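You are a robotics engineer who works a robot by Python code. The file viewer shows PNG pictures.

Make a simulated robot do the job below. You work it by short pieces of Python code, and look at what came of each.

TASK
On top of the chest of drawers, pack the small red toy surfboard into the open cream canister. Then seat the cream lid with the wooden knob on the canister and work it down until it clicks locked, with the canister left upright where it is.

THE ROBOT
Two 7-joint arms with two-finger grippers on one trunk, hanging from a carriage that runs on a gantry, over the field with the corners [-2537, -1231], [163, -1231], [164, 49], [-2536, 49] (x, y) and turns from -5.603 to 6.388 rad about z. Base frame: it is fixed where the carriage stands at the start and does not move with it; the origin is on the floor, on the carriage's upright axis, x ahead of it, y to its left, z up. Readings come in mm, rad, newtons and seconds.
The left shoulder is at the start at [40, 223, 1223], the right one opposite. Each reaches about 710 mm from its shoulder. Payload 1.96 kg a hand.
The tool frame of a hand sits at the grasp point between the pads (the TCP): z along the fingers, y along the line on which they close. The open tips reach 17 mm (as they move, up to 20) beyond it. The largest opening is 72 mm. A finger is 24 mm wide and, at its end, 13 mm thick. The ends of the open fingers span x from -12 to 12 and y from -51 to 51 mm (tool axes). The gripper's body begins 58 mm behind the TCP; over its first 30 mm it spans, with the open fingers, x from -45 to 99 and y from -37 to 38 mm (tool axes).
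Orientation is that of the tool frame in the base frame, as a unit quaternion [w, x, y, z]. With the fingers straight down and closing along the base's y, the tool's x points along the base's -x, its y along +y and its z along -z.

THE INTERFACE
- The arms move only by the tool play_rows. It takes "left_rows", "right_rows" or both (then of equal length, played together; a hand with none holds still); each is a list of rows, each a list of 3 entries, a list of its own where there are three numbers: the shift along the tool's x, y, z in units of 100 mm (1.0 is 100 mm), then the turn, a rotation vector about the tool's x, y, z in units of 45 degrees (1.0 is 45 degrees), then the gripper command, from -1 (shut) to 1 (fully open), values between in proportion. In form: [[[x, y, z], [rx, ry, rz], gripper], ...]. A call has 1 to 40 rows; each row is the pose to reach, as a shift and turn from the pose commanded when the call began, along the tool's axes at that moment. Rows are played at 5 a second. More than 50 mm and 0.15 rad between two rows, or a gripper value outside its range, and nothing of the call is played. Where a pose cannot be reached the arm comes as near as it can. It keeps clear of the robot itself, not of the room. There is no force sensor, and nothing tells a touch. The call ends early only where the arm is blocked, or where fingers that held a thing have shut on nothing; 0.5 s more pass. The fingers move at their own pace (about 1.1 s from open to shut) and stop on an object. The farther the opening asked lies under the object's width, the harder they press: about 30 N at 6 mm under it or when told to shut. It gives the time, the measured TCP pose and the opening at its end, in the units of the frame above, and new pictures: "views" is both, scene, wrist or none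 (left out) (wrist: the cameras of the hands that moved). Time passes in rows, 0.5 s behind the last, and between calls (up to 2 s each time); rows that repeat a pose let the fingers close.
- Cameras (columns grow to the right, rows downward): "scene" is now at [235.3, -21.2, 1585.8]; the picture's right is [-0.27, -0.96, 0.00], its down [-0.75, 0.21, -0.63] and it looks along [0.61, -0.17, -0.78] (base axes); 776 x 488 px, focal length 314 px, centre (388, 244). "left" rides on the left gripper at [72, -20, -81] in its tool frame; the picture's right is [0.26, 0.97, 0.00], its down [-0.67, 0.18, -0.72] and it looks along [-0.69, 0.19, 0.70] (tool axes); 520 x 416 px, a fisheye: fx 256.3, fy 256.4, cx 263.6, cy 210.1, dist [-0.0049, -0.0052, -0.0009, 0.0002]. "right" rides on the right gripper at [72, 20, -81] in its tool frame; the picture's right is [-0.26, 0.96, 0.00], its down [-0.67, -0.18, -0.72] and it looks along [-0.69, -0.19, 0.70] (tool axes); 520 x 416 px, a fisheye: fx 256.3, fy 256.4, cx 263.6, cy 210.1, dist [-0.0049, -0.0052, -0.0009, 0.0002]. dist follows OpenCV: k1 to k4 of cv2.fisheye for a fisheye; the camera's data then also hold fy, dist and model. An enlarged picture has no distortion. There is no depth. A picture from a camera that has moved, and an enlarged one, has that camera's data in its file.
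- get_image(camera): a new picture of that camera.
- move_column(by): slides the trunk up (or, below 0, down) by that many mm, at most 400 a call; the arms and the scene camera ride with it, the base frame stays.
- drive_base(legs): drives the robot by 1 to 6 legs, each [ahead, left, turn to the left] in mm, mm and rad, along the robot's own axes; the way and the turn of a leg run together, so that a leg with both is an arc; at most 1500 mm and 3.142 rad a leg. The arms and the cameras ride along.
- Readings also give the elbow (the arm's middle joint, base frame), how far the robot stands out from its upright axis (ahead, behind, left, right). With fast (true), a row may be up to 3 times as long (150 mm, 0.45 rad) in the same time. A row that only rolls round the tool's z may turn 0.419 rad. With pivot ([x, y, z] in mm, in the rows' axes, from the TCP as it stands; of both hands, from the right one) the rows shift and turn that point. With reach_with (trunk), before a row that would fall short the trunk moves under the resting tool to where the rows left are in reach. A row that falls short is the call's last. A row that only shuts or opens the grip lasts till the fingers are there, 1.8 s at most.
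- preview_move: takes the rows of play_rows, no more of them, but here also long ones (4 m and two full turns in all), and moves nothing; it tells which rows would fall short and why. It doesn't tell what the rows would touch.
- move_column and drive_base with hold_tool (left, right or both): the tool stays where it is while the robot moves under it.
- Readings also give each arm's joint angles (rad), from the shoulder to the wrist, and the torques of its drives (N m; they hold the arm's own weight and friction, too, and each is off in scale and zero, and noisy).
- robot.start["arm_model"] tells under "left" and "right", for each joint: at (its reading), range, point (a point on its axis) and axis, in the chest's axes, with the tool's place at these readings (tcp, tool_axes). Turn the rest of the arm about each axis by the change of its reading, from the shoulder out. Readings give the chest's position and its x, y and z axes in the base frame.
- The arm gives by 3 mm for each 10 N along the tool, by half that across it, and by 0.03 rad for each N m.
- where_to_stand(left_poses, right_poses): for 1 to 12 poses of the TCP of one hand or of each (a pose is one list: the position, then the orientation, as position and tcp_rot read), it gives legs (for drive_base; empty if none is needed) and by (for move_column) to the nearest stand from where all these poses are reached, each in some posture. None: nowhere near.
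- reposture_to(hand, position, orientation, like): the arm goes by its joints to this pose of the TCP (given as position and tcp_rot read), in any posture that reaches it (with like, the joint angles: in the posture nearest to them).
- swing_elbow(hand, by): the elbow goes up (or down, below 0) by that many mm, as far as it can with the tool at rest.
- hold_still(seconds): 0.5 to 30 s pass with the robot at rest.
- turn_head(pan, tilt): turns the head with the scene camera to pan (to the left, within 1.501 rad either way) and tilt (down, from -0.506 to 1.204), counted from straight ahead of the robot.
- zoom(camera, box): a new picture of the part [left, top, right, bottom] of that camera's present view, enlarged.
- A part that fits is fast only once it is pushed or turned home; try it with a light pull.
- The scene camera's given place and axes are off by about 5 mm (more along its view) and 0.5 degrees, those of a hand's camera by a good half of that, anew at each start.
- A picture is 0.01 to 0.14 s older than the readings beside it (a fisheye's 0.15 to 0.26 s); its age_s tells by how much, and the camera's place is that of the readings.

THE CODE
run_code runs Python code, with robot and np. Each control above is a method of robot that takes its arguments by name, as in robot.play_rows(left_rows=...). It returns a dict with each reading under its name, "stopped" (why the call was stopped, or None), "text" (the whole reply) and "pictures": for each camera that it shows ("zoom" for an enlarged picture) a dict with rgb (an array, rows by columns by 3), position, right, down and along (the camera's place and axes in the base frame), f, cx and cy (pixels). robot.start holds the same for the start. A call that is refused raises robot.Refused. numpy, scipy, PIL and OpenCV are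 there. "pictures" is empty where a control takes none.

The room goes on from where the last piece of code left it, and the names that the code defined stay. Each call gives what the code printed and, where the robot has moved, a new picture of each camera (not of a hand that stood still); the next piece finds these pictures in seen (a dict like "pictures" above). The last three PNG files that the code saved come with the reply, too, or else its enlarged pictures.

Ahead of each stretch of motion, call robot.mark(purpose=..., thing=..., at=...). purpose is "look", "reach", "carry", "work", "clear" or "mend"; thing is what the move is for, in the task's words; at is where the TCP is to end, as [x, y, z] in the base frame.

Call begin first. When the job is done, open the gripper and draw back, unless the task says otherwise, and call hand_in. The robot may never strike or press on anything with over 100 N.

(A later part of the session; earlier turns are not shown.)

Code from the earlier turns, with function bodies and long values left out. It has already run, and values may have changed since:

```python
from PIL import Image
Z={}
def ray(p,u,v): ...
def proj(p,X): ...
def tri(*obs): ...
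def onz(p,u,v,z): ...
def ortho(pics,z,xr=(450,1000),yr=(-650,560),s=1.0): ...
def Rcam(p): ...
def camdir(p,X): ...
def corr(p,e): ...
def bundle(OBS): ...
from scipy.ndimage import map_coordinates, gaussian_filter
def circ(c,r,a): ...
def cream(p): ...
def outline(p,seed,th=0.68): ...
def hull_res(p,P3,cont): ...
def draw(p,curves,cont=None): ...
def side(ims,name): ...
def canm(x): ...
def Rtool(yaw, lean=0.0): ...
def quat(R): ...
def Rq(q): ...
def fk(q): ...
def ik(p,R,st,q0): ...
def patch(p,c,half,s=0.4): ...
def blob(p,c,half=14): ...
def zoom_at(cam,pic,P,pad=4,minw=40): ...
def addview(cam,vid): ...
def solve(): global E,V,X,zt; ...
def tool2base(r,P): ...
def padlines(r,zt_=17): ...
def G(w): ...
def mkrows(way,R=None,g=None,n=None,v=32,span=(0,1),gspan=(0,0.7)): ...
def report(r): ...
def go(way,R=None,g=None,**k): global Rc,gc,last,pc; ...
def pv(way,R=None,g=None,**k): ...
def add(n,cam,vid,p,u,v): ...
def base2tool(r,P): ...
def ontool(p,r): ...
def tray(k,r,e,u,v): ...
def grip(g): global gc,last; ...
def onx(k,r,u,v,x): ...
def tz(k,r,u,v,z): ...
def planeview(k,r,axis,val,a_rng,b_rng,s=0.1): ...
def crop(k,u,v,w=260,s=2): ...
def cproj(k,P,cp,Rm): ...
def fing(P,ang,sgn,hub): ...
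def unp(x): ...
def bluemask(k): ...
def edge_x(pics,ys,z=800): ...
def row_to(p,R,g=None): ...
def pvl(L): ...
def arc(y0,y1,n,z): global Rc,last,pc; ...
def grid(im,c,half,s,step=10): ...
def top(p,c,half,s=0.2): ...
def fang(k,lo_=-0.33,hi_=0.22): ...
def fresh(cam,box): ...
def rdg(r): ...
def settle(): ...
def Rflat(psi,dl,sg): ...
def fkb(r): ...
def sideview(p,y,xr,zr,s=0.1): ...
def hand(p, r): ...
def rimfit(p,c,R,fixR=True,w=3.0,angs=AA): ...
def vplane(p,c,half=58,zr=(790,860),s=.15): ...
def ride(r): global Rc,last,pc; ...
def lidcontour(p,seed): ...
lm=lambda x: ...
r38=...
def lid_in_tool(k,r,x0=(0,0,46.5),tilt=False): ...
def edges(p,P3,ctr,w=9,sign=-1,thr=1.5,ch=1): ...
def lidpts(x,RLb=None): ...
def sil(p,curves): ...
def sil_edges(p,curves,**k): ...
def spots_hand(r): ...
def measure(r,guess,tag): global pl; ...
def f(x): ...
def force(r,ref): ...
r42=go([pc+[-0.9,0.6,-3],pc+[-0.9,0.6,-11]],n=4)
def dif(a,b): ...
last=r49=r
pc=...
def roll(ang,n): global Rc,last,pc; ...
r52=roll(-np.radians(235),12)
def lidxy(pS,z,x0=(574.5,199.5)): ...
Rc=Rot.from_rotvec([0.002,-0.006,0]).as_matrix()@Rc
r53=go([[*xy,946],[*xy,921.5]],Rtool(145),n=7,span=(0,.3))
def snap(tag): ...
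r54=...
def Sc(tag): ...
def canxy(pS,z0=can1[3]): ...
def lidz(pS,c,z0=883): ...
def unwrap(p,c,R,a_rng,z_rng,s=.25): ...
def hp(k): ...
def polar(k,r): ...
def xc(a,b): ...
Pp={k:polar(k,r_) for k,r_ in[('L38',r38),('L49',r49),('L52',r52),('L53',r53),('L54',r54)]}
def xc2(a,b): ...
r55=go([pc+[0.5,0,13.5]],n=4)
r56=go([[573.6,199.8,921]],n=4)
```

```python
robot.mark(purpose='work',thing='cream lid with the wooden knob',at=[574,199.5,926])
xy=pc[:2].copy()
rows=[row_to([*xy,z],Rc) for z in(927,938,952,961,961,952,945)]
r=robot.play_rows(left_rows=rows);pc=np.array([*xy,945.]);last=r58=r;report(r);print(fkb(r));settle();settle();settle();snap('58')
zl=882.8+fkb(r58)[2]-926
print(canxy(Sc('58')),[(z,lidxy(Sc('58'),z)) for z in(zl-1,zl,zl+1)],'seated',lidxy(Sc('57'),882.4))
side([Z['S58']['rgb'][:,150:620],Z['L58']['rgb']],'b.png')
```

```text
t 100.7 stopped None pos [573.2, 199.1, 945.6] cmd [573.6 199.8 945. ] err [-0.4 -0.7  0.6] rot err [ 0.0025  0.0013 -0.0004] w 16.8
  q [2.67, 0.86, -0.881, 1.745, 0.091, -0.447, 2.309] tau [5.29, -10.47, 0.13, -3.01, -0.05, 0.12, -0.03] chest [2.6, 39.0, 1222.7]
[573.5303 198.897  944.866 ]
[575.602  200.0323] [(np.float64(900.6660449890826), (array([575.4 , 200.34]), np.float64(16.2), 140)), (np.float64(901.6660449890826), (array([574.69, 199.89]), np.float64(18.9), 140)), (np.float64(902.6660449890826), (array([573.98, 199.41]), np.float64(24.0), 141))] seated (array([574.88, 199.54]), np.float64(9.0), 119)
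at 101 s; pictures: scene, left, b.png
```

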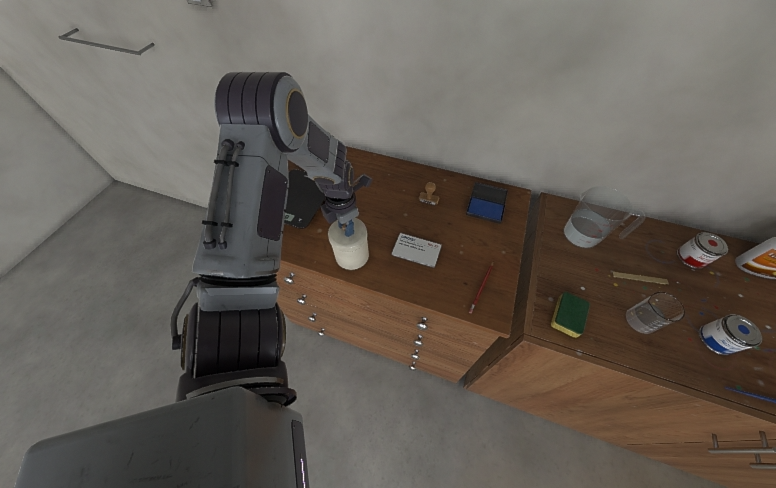

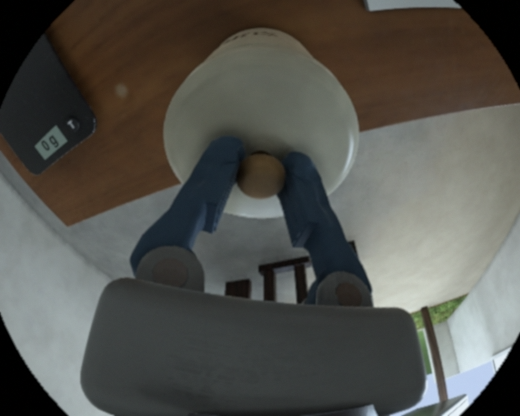

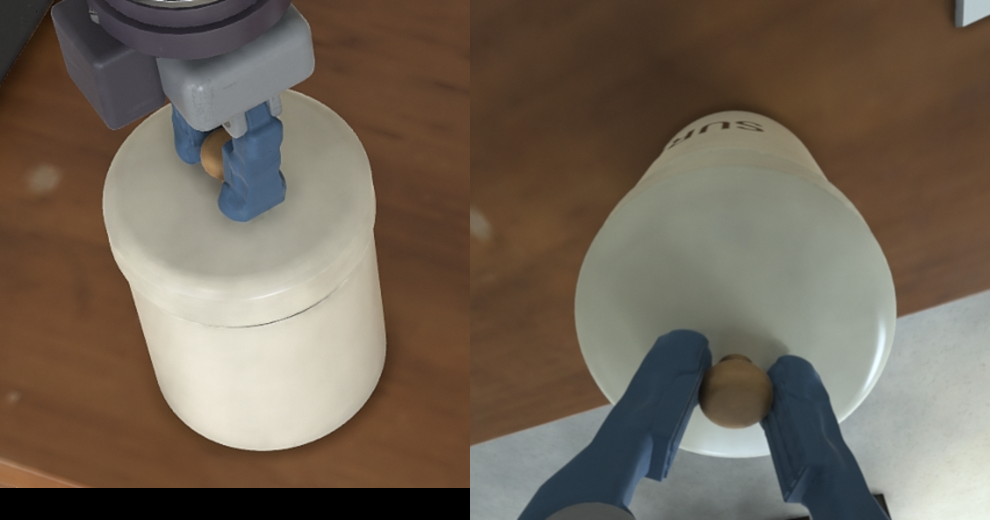

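```python
r59=go([[574.0,199.8,924.7]],n=4);print(fkb(r59),force(r59,r58))
if not r59['stopped']:
    r60=roll(2.4,9);print(fkb(r60),force(r60,r42));settle();settle();snap('60')
    c=canxy(Sc('60'));print(c,lidz(Sc('60'),c))
    side([Z['S60']['rgb'][:,150:620],Z['L60']['rgb']],'b.png')
```

```text
t 101.8 stopped None pos [573.8, 199.0, 927.5] cmd [574.  199.8 924.7] err [-0.2 -0.8  2.8] rot err [0.0031 0.0032 0.0015] w 16.8
  q [2.616, 0.913, -0.833, 1.71, 0.101, -0.421, 2.306] tau [5.79, -10.44, 0.21, -2.58, -0.17, 0.18, -0.03] chest [2.5, 39.1, 1222.7]
[574.2358 198.6535 926.5167] [ 0.9  0.7 -0.9]
t 104.0 stopped None pos [573.9, 198.6, 927.5] cmd [574.  199.8 924.7] err [-0.1 -1.2  2.8] rot err [ 0.0004 -0.006  -0.0046] w 16.8
  q [2.168, 0.677, -0.995, 1.689, -0.564, -0.349, 0.248] tau [5.61, -5.84, -3.36, -1.11, 0.01, -0.25, -0.06] chest [3.1, 39.0, 1223.0]
[574.8098 198.2288 926.7755] [ 4.1 -1.4 -0.3]
[574.5334 199.3557] [882.24   0.66]
at 104 s; pictures: scene, left, b.png
```

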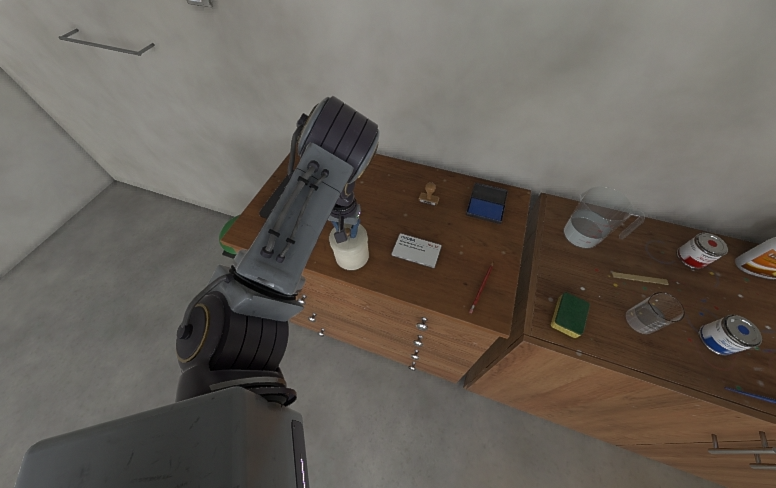

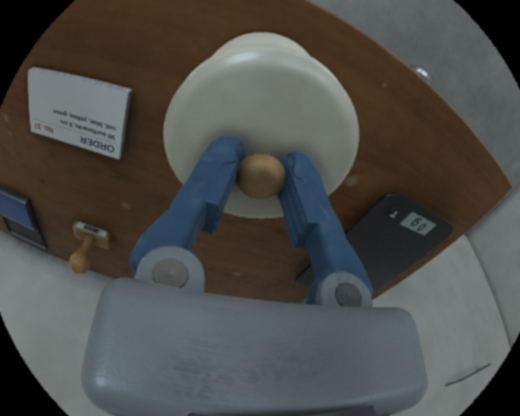

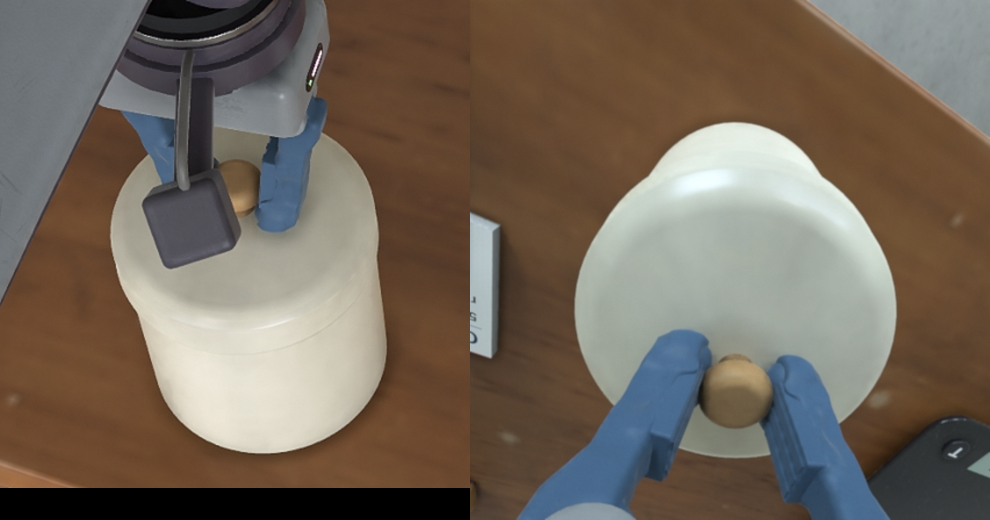

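```python
print(last['text'].split('\n')[13])
r61=roll(3.5,11)
if r61:
    print(fkb(r61),force(r61,r42));settle();settle();snap('61')
    c=canxy(Sc('61'));print(c,lidz(Sc('61'),c))
    side([Z['S61']['rgb'][:,150:620],Z['L61']['rgb']],'b.png')
    i1=unwrap(Sc('61'),c,48,(-160,80),(805,885));i2=unwrap(hand(Z['L61'],r61),tool2base(r61,[-.3,.5,46.5])[0],48,(-160,80),(805,885))
    Image.fromarray(np.vstack([i2,i1])).save('a.png')
```

```text
left joints allow a turn about the tool's z of: [3.665, -3.316]
t 106.9 stopped None pos [573.4, 200.2, 926.8] cmd [574.  199.8 924.7] err [-0.6  0.4  2.1] rot err [-0.0018  0.0022 -0.0049] w 16.8
  q [1.634, 0.499, -1.295, 1.557, -1.265, -0.063, -2.899] tau [7.08, -0.09, -5.48, -0.54, -0.03, -0.04, -0.04] chest [2.5, 39.0, 1222.9]
[573.2265 198.7975 927.3359] [  5.5  -8.8 -10.1]
[575.831  198.6833] [886.29   1.44]
at 107 s; pictures: scene, left, b.png, a.png
```

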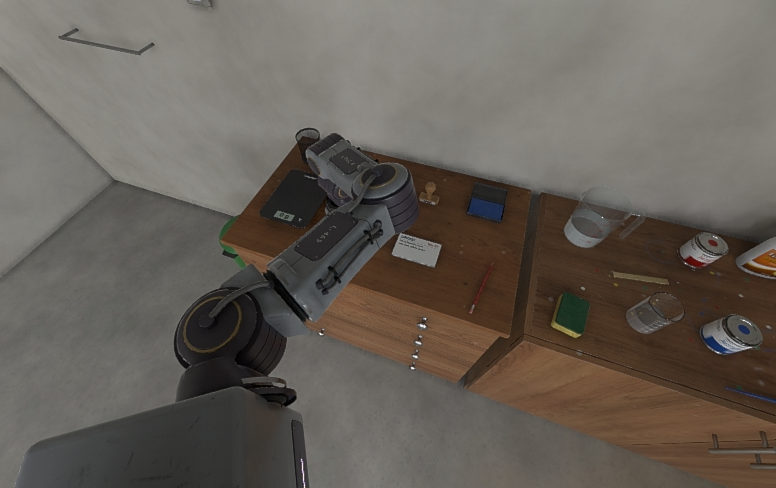

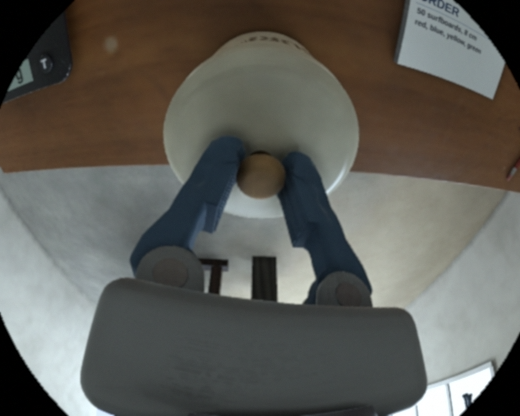

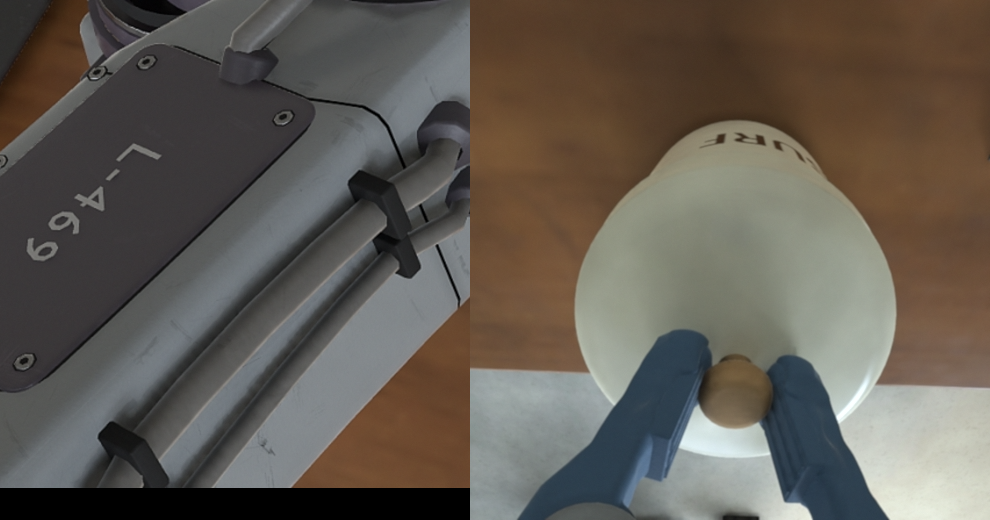

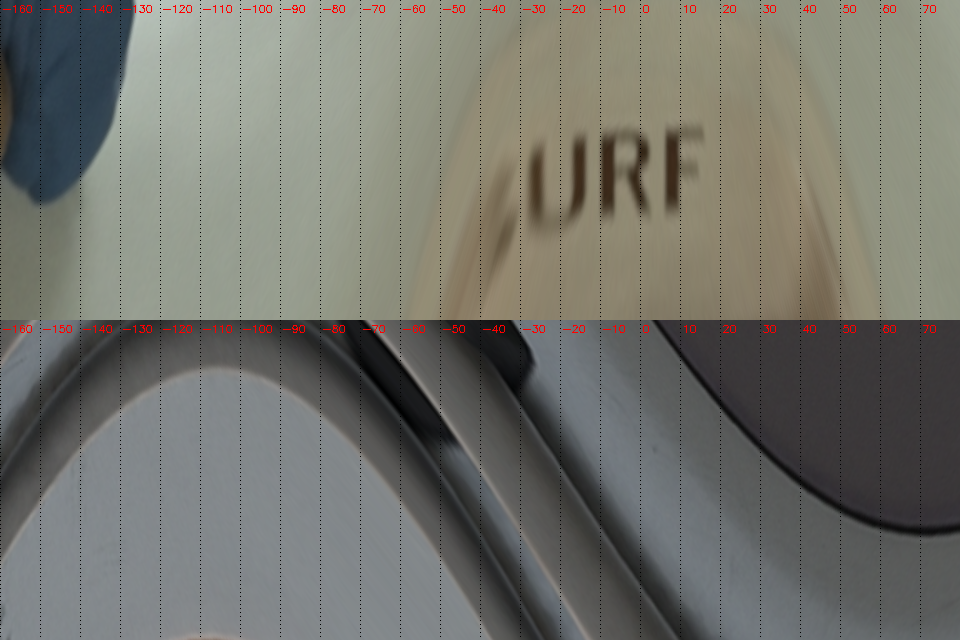

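```python
robot.mark(purpose='work',thing='cream lid with the wooden knob',at=[574,199.5,923])
r=grip(G(33))
if r['stopped']: pc=np.array(r['left_position'],float);Rc=Rq(r['left_tcp_rot'])
r=go([pc+[0,0,4]],n=2)
r62=roll(-5.7,16)
if r62:
    r63=go([[574.3,199.8,917.5]],n=3);print(fkb(r63),force(r63,r62));settle();settle();snap('63')
    c=canxy(Sc('63'));print(c,lidz(Sc('63'),c))
    side([Z['S63']['rgb'][:,150:620],Z['L63']['rgb']],'b.png')
```

```text
t 107.6 stopped None pos [573.3, 200.9, 927.7] cmd [574.  199.8 924.7] err [-0.7  1.1  3. ] rot err [ 0.0005  0.004  -0.0009] w 33.3
  q [1.635, 0.503, -1.297, 1.555, -1.267, -0.065, -2.897] tau [7.99, -0.82, -4.68, -0.52, -0.32, 0.11, 0.01] chest [2.6, 39.3, 1222.9]
t 108.4 stopped None pos [572.7, 199.2, 929.2] cmd [574.  199.8 928.7] err [-1.3 -0.6  0.5] rot err [0.0002 0.002  0.0033] w 33.3
  q [1.642, 0.497, -1.304, 1.559, -1.271, -0.068, -2.894] tau [8.53, -0.2, -6.07, -0.7, -0.04, -0.01, 0.06] chest [2.4, 39.0, 1222.9]
t 112.1 stopped None pos [571.4, 199.5, 928.4] cmd [574.  199.8 928.7] err [-2.6 -0.3 -0.3] rot err [0.     0.     0.0008] w 33.3
  q [2.646, 0.915, -0.843, 1.721, 0.12, -0.419, 2.093] tau [5.89, -11.42, 0.24, -2.71, 0.02, 0.09, 0.06] chest [2.3, 39.0, 1222.9]
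t 113.1 stopped None pos [572.0, 200.3, 927.1] cmd [574.3 199.8 917.5] err [-2.3  0.5  9.6] rot err [ 0.0008  0.0018 -0.0036] w 33.3
  q [2.635, 0.92, -0.834, 1.719, 0.12, -0.415, 2.091] tau [2.83, -5.15, 0.16, -1.83, -0.32, 1.02, 0.01] chest [3.5, 40.4, 1222.1]
[573.3432 199.7356 926.1507] [-6.4 -0.1 26.5]
[574.3248 199.2977] [882.13   0.03]
at 113 s; pictures: scene, left, b.png
```

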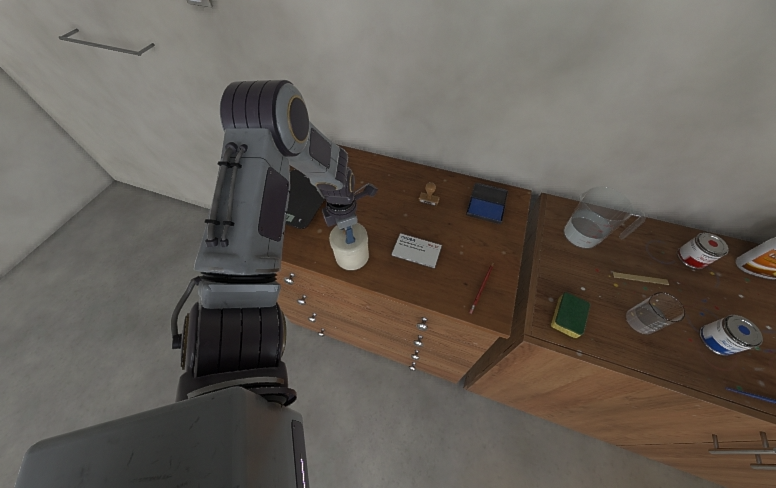

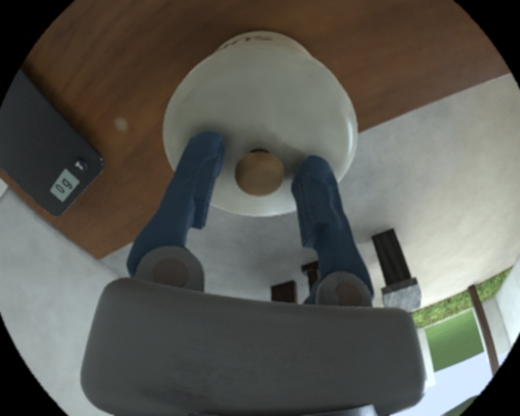

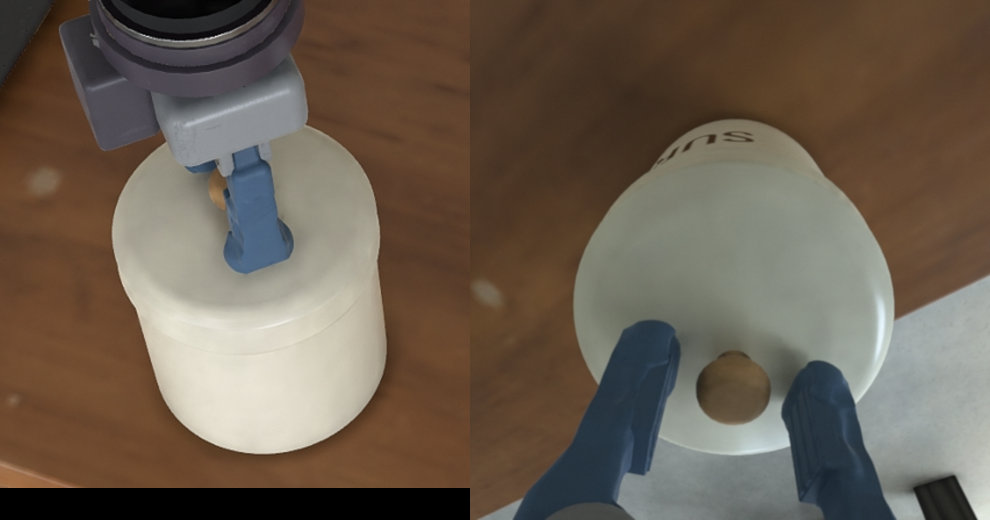

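```python
tgt=pc+[0,0,-13]
r=robot.play_rows(left_rows=[row_to(tgt,Rc)]*3);pc=tgt;last=r64=r;report(r);print(fkb(r),force(r,r62))
if r['stopped']: pc=np.array(r['left_position'],float);Rc=Rq(r['left_tcp_rot'])
settle();settle();snap('64')
c=canxy(Sc('64'));print(c,lidz(Sc('64'),c))
side([Z['S64']['rgb'][:,150:620],dif('S63','S64')[:,150:620],dif('L63','L64')],'b.png')
```

```text
t 113.9 stopped stopped in row 2 (left hand): the arm was blocked; the commanded pose is now the measured one pos [572.0, 200.2, 927.5] cmd [574.3 199.8 904.5] err [-2.3  0.4 23. ] rot err [ 0.0034  0.0029 -0.0036] w 33.3
  q [2.641, 0.916, -0.838, 1.721, 0.122, -0.417, 2.091] tau [4.81, -9.43, 0.61, -1.53, -0.16, -0.13, 0.03] chest [3.5, 40.7, 1222.5]
[573.6436 200.2601 928.0704] [0.6 1.1 6.6]
[575.1546 199.9636] [882.48   0.07]
at 114 s; pictures: scene, b.png
```

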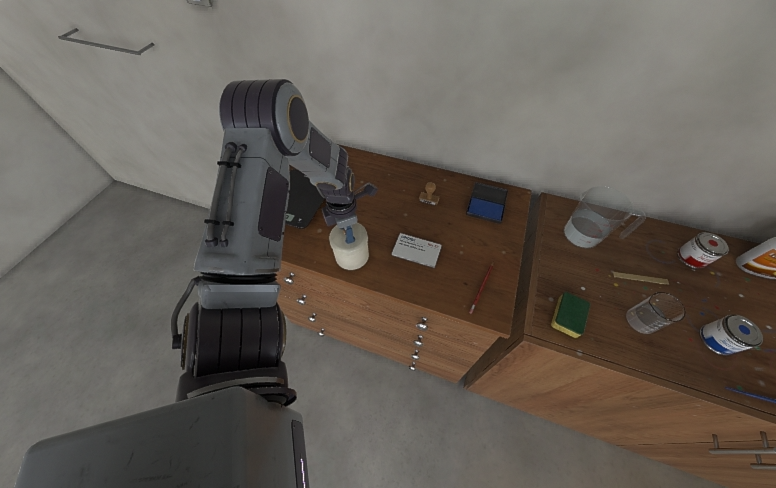

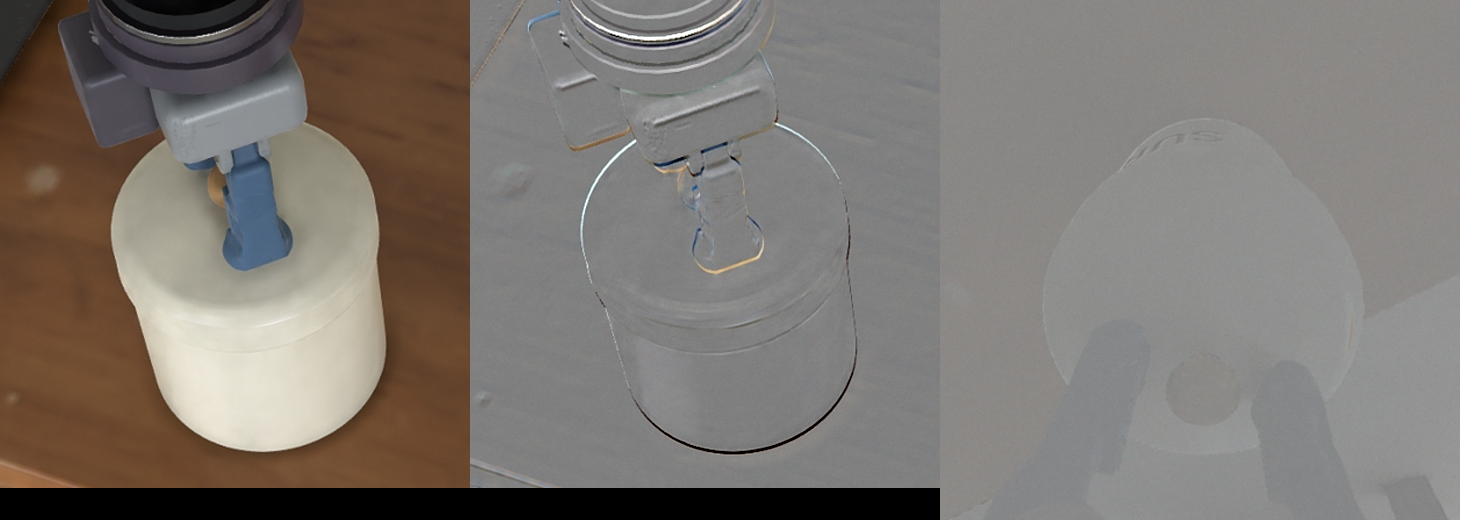

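```python
tgt=pc+[0.8,-0.2,0.3]
r=robot.play_rows(left_rows=[row_to(tgt,Rc,-1)]*4);pc=tgt;gc=-1.;last=r65=r;report(r);print(fkb(r))
if r['stopped']:
    pc=np.array(r['left_position'],float);Rc=Rq(r['left_tcp_rot']);r65=grip(-1.)
settle();snap('65')
r66=roll(0.45,3);print(fkb(r66),force(r66,r62));settle();settle();snap('66')
side([Z['L65']['rgb'],Z['L66']['rgb'],dif('L65','L66')],'b.png')
```

```text
t 115.5 stopped None pos [571.8, 198.3, 927.2] cmd [572.8 200.  927.8] err [-1.  -1.7 -0.6] rot err [0. 0. 0.] w 17.1
  q [2.635, 0.916, -0.831, 1.719, 0.126, -0.415, 2.094] tau [5.15, -9.95, 0.58, -2.58, -0.14, 0.1, 0.01] chest [2.2, 40.1, 1222.1]
[572.7815 199.2513 926.9954]
t 116.6 stopped None pos [571.4, 198.3, 927.2] cmd [572.8 200.  927.8] err [-1.4 -1.7 -0.6] rot err [ 0.0022 -0.002   0.0047] w 17.1
  q [2.555, 0.869, -0.85, 1.723, 0.01, -0.417, 1.709] tau [4.94, -9.64, 0.09, -2.47, -0.23, -0.13, -0.04] chest [2.4, 40.2, 1222.1]
[572.5539 198.6848 927.088 ] [-1.1 -0.3  6.8]
at 117 s; pictures: scene, left, b.png
```

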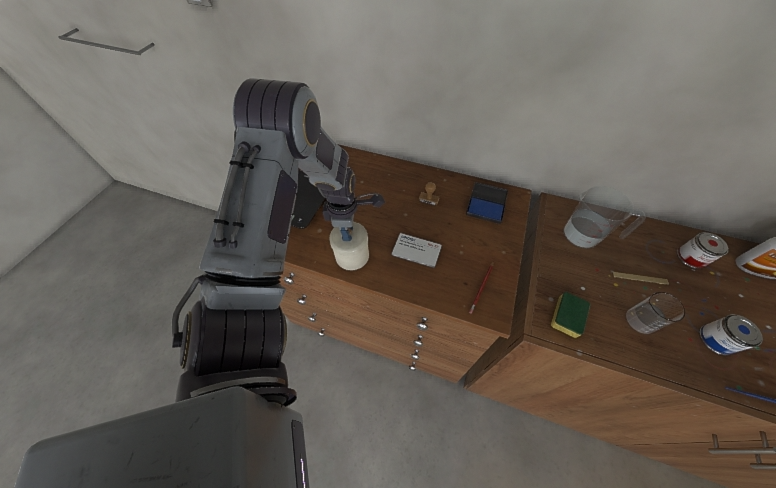

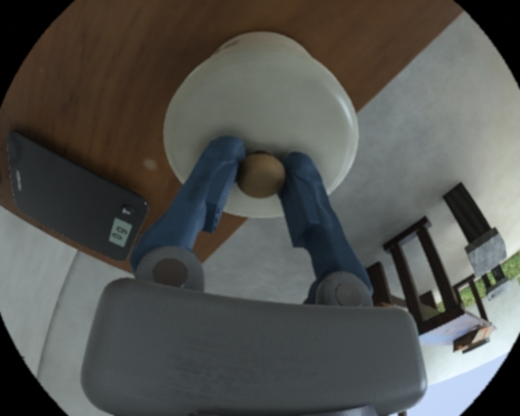

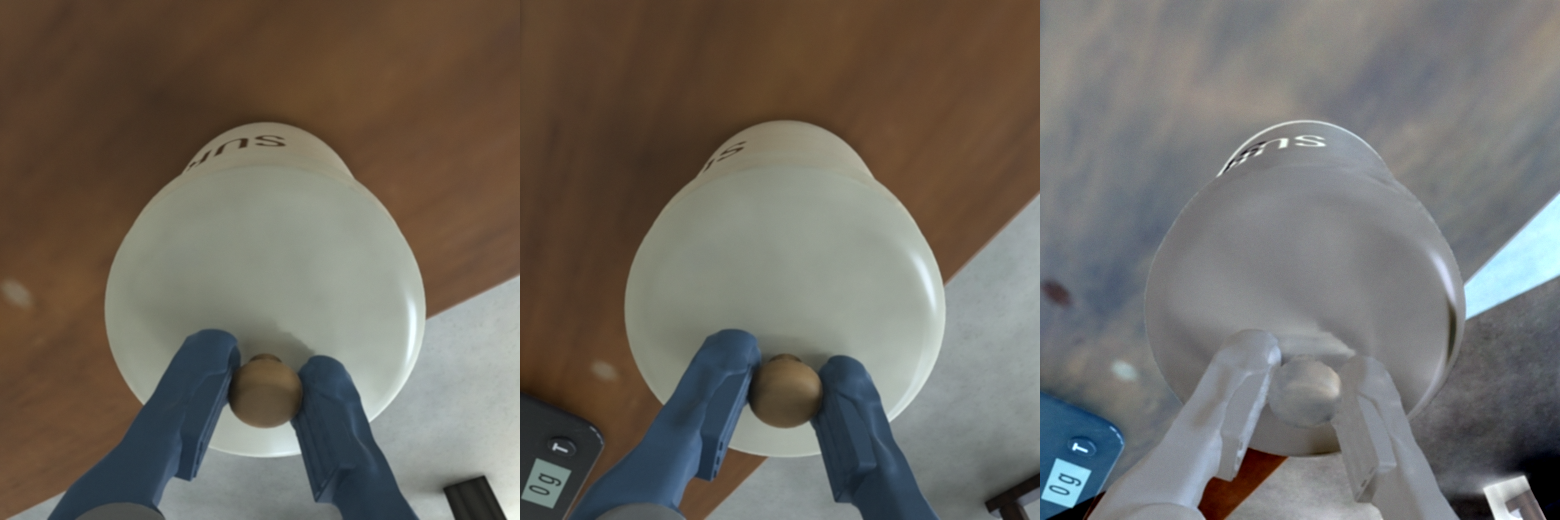

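```python
tgt=np.array([pc[0]+0.8,pc[1],907.5])
r=robot.play_rows(left_rows=[row_to(tgt,Rc)]);pc=tgt;last=r67=r;report(r);print(fkb(r),force(r,r62))
if r['stopped']: pc=np.array(r['left_position'],float);Rc=Rq(r['left_tcp_rot'])
settle();settle();snap('67')
c=canxy(Sc('67'));print(c,lidz(Sc('67'),c))
side([Z['S67']['rgb'][:,150:620],dif('S66','S67')[:,150:620],dif('L66','L67')],'b.png')
```

```text
t 117.4 stopped stopped in row 1 (left hand): the arm was blocked; the commanded pose is now the measured one pos [572.7, 198.9, 927.1] cmd [573.6 200.  907.5] err [-0.9 -1.1 19.6] rot err [ 0.005  -0.0016  0.0047] w 16.6
  q [2.55, 0.871, -0.845, 1.723, 0.014, -0.414, 1.709] tau [6.02, -8.59, 0.24, -2.14, -0.5, -0.19, -0.06] chest [2.5, 40.4, 1221.9]
[572.0706 199.0591 925.643 ] [-1.1  1.1  8.8]
[574.0152 198.5636] [882.3   -0.05]
at 117 s; pictures: scene, b.png
```

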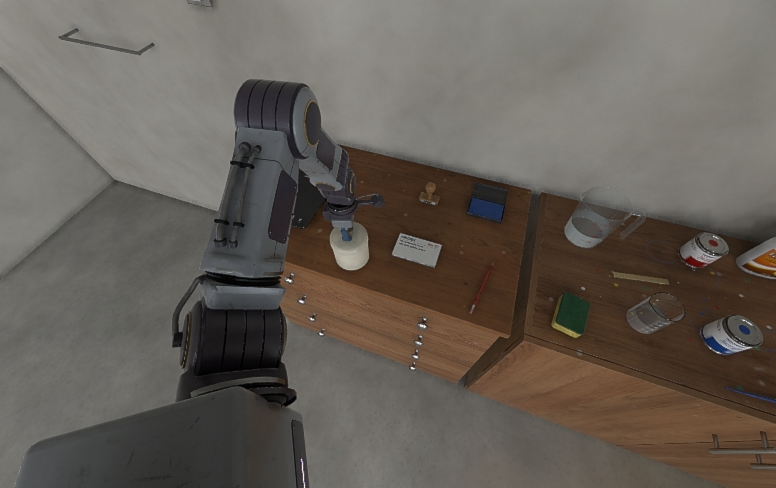

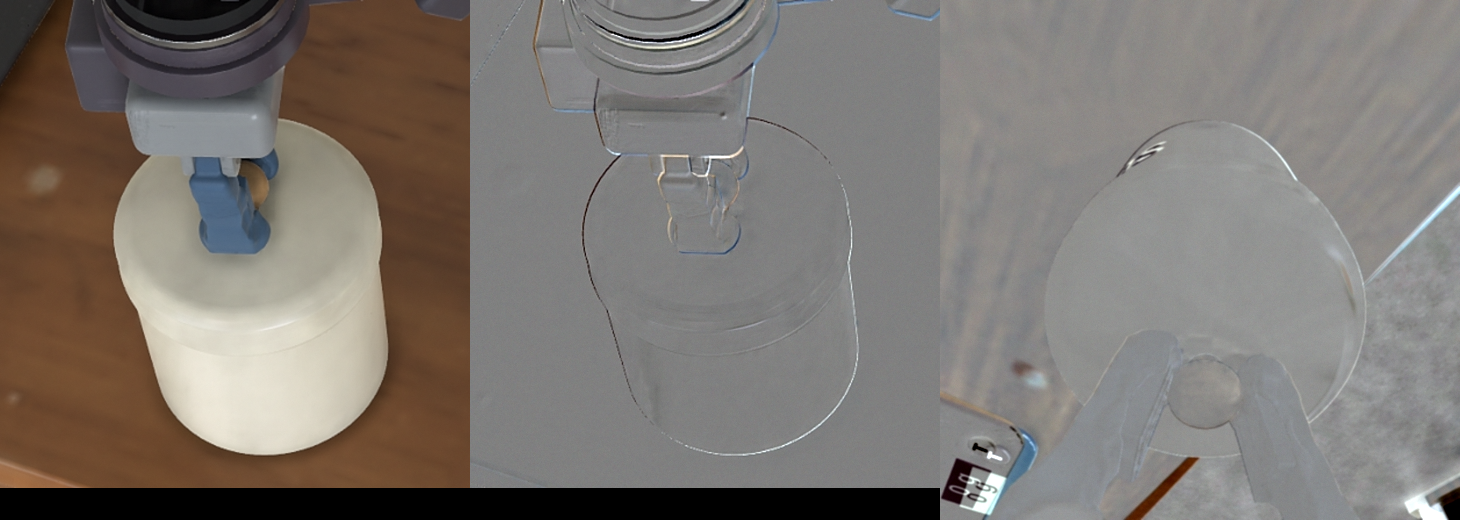

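```python
r=go([pc+[0.5,0.3,-1.0]],n=1)
r68=roll(2.3,8);print(fkb(r68),force(r68,r42));settle();settle();snap('68')
c=canxy(Sc('68'));print(c,lidz(Sc('68'),c))
side([Z['S68']['rgb'][:,150:620],Z['L68']['rgb']],'b.png')
```

```text
t 118.0 stopped None pos [572.8, 199.2, 927.0] cmd [573.2 199.2 926.1] err [-0.4 -0.   0.9] rot err [-0.0072  0.0003 -0.0016] w 16.6
  q [2.55, 0.874, -0.846, 1.717, 0.012, -0.415, 1.707] tau [4.7, -8.31, 0.09, -2.53, -0.13, 0.19, -0.02] chest [2.3, 40.2, 1222.3]
t 120.0 stopped None pos [574.5, 198.5, 924.4] cmd [573.2 199.2 926.1] err [ 1.3 -0.7 -1.7] rot err [-0.0052  0.0041 -0.0009] w 16.6
  q [2.138, 0.667, -1.0, 1.674, -0.599, -0.354, -0.274] tau [6.3, -5.89, -3.24, -1.52, -0.13, -0.08, -0.04] chest [2.4, 40.1, 1222.3]
[574.7176 198.2256 925.4187] [ 3.3 -0.9 -0.9]
[575.1274 198.6606] [881.29   0.9 ]
at 120 s; pictures: scene, left, b.png
```

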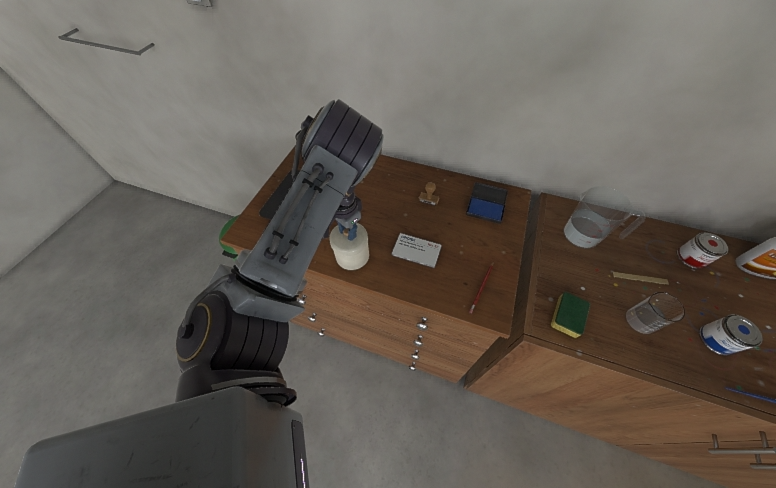

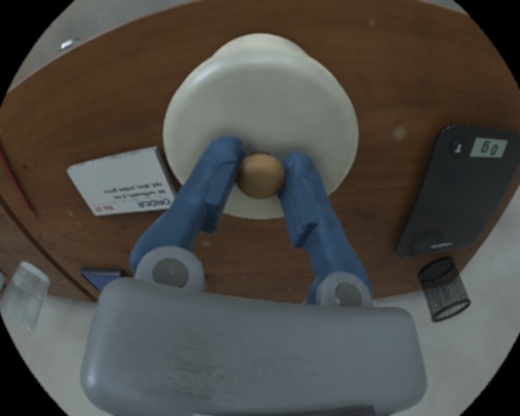

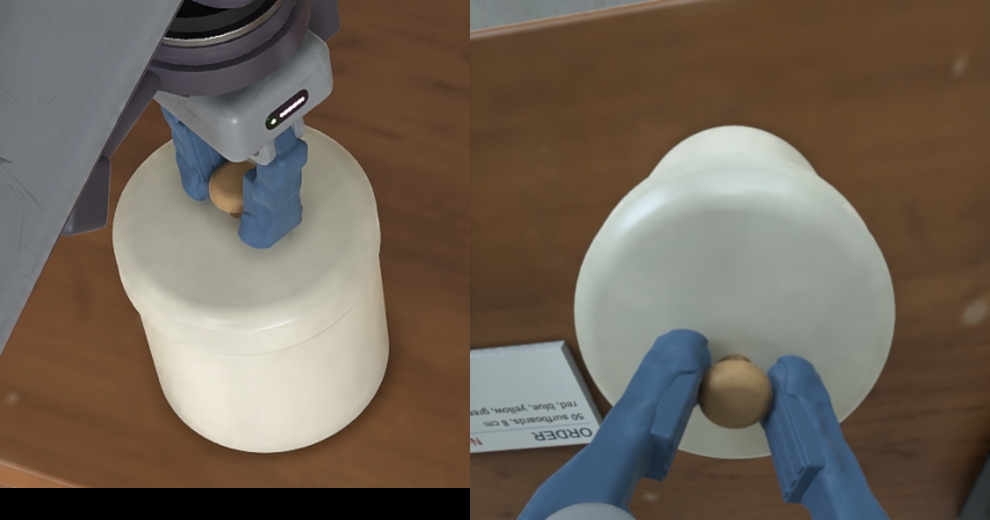

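```python
print(last['text'].split('\n')[13])
r=go([pc+[0,0,-2.0]],n=1);print(fkb(r),force(r,r68));settle();snap('69a');c=canxy(Sc('69a'));print(c,lidz(Sc('69a'),c))
r69=roll(2.9,10)
if r69:
    print(fkb(r69),force(r69,r61));settle();settle();snap('69')
    side([Z['L61']['rgb'],Z['L69']['rgb'],dif('L61','L69')],'b.png')
    Image.fromarray(unwrap(hand(Z['L69'],r69),tool2base(r69,[-.3,.5,46.5])[0],48,(-160,80),(805,885))).save('a.png')
```

```text
left joints allow a turn about the tool's z of: [3.142, -3.84]
t 120.5 stopped None pos [574.6, 198.4, 924.4] cmd [573.2 199.2 924.1] err [ 1.4 -0.8  0.3] rot err [-0.0076  0.0026 -0.0028] w 16.6
  q [2.136, 0.667, -0.998, 1.676, -0.599, -0.354, -0.276] tau [5.25, -4.63, -2.07, -1.2, 0.07, 0.12, -0.06] chest [2.7, 40.2, 1222.4]
[573.9489 198.0808 924.918 ] [-1.7  0.1  8.9]
[574.6933 198.3859] [881.24   0.85]
t 122.9 stopped None pos [574.0, 198.6, 924.4] cmd [573.2 199.2 924.1] err [ 0.8 -0.6  0.3] rot err [-0.0059  0.0045 -0.0016] w 16.6
  q [1.655, 0.504, -1.271, 1.557, -1.232, -0.086, -2.854] tau [5.91, -0.11, -4.03, -0.11, 0.09, -0.03, -0.16] chest [3.7, 39.4, 1222.2]
[574.8065 197.7517 924.8503] [0.4 0.  6.6]
at 123 s; pictures: scene, left, b.png, a.png
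```

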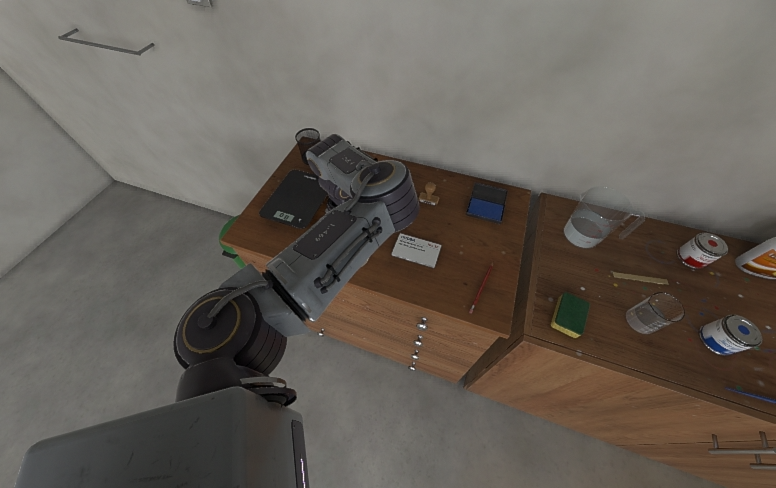

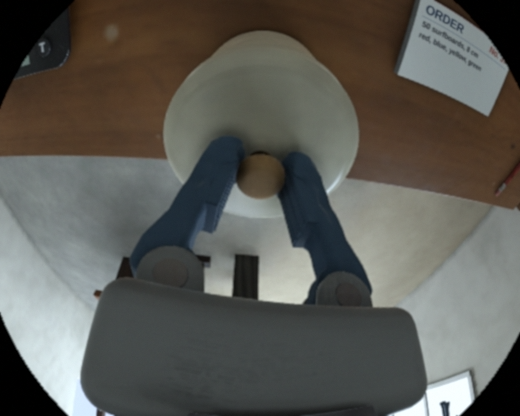

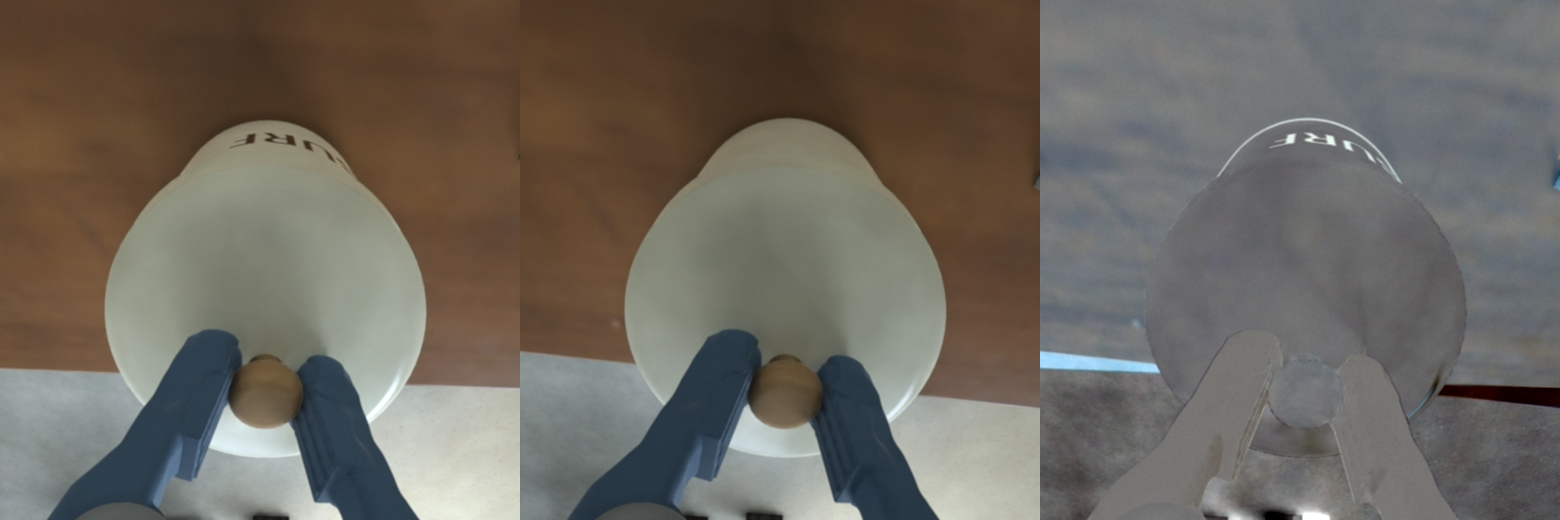

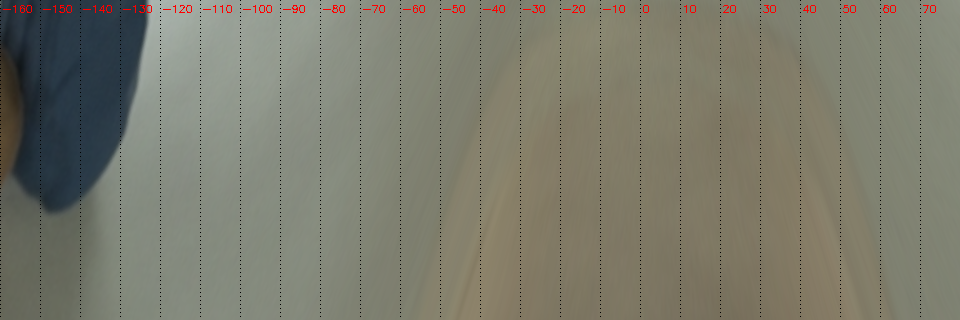

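```python
snap('69')
robot.mark(purpose='work',thing='cream lid with the wooden knob',at=[574,199,935])
r70=go([pc+[0,0,11]],n=4);print(fkb(r70),force(r70,r61));settle();settle();settle();snap('70')
side([Z['L69']['rgb'],Z['L70']['rgb'],dif('L69','L70')],'b.png')
```

```text
t 124.1 stopped None pos [572.5, 198.5, 932.5] cmd [573.2 199.2 935.1] err [-0.7 -0.7 -2.6] rot err [-0.0039  0.0043 -0.0016] w 16.6
  q [1.674, 0.496, -1.295, 1.576, -1.246, -0.096, -2.862] tau [8.39, -0.61, -6.06, -0.73, 0.05, 0.07, 0.05] chest [1.3, 39.2, 1222.3]
[571.2879 197.6191 932.4931] [-0.4  1.1 -4.6]
at 124 s; pictures: scene, left, b.png
```

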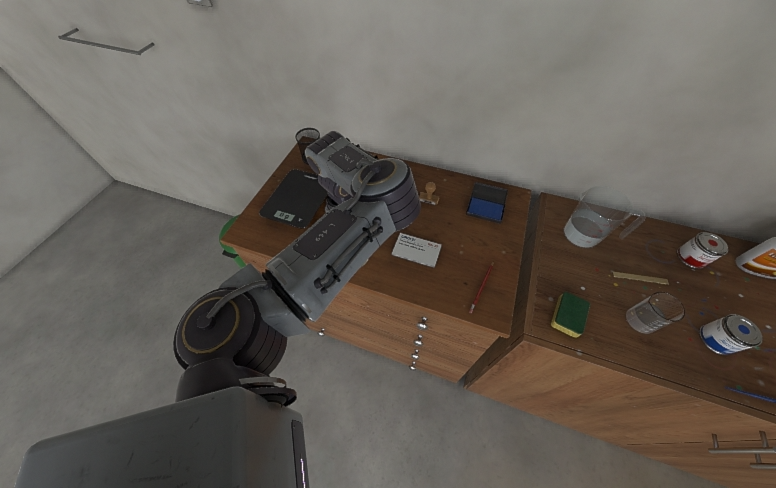

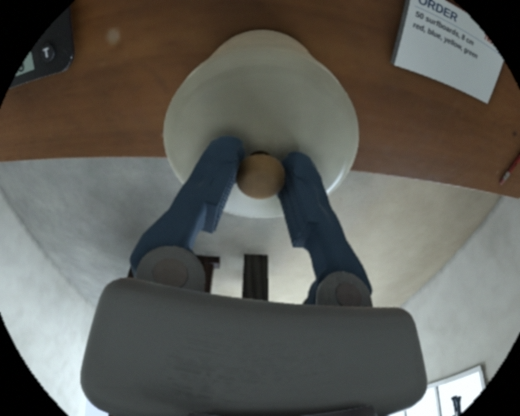

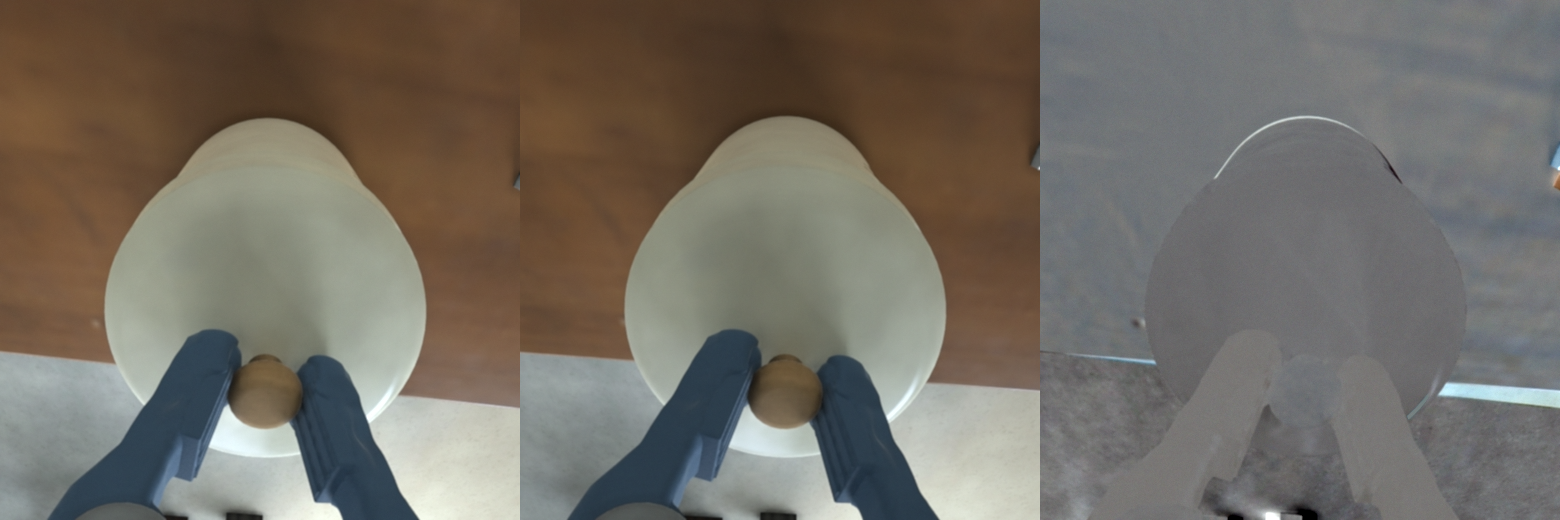

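```python
r71=roll(-1.6,6);print(fkb(r71),force(r71,r42));settle();settle();settle();snap('71')
c=canxy(Sc('71'));print(c,lidz(Sc('71'),c,888))
side([Z['S71']['rgb'][:,150:620],dif('S68','S71')[:,150:620],Z['L71']['rgb']],'b.png')
```

```text
t 125.8 stopped None pos [571.7, 199.3, 932.3] cmd [573.2 199.2 935.1] err [-1.5  0.1 -2.8] rot err [-0.0036  0.0054  0.0002] w 16.6
  q [1.901, 0.557, -1.152, 1.641, -0.955, -0.248, -1.4] tau [7.56, -4.26, -4.65, -1.25, -0.18, -0.1, 0.05] chest [2.3, 40.0, 1223.1]
[571.6028 199.0866 931.9278] [ 5.  -3.2 -7.4]
[572.668  200.5742] [886.94  -0.36]
at 126 s; pictures: scene, left, b.png
```

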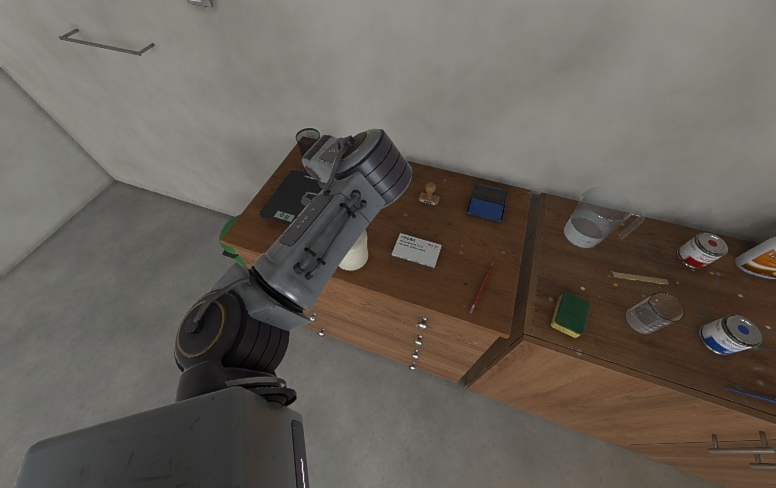

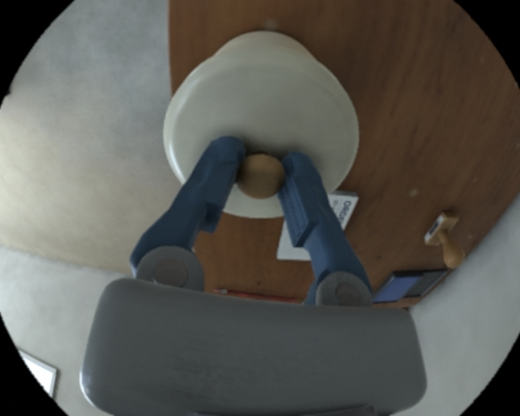

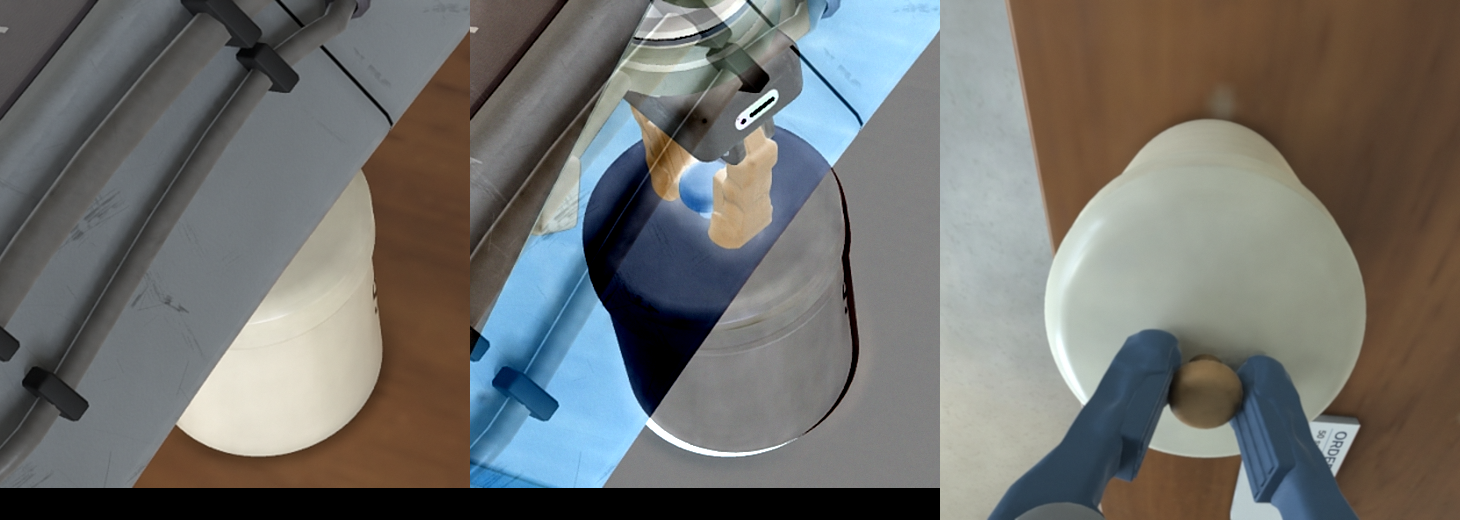

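```python
snap('71')
r72=go([pc+[0.5,0,10]],n=3);print(fkb(r72),force(r72,r71));settle();settle();settle();snap('72')
c=canxy(Sc('72'));print(c)
side([Z['S72']['rgb'][:,150:620],dif('S71','S72')[:,150:620],dif('L71','L72')],'b.png')
```

```text
t 126.9 stopped None pos [572.9, 197.2, 944.2] cmd [573.7 199.2 945.1] err [-0.8 -2.  -0.9] rot err [-0.0065  0.0056  0.0002] w 16.6
  q [1.929, 0.545, -1.182, 1.648, -0.972, -0.271, -1.4] tau [8.05, -4.36, -5.32, -1.43, -0.01, 0.04, -0.03] chest [2.2, 39.9, 1223.1]
[572.9738 197.7724 942.7544] [-0.4 -0.5 -2.6]
[572.7719 200.8049]
at 127 s; pictures: scene, left, b.png
```

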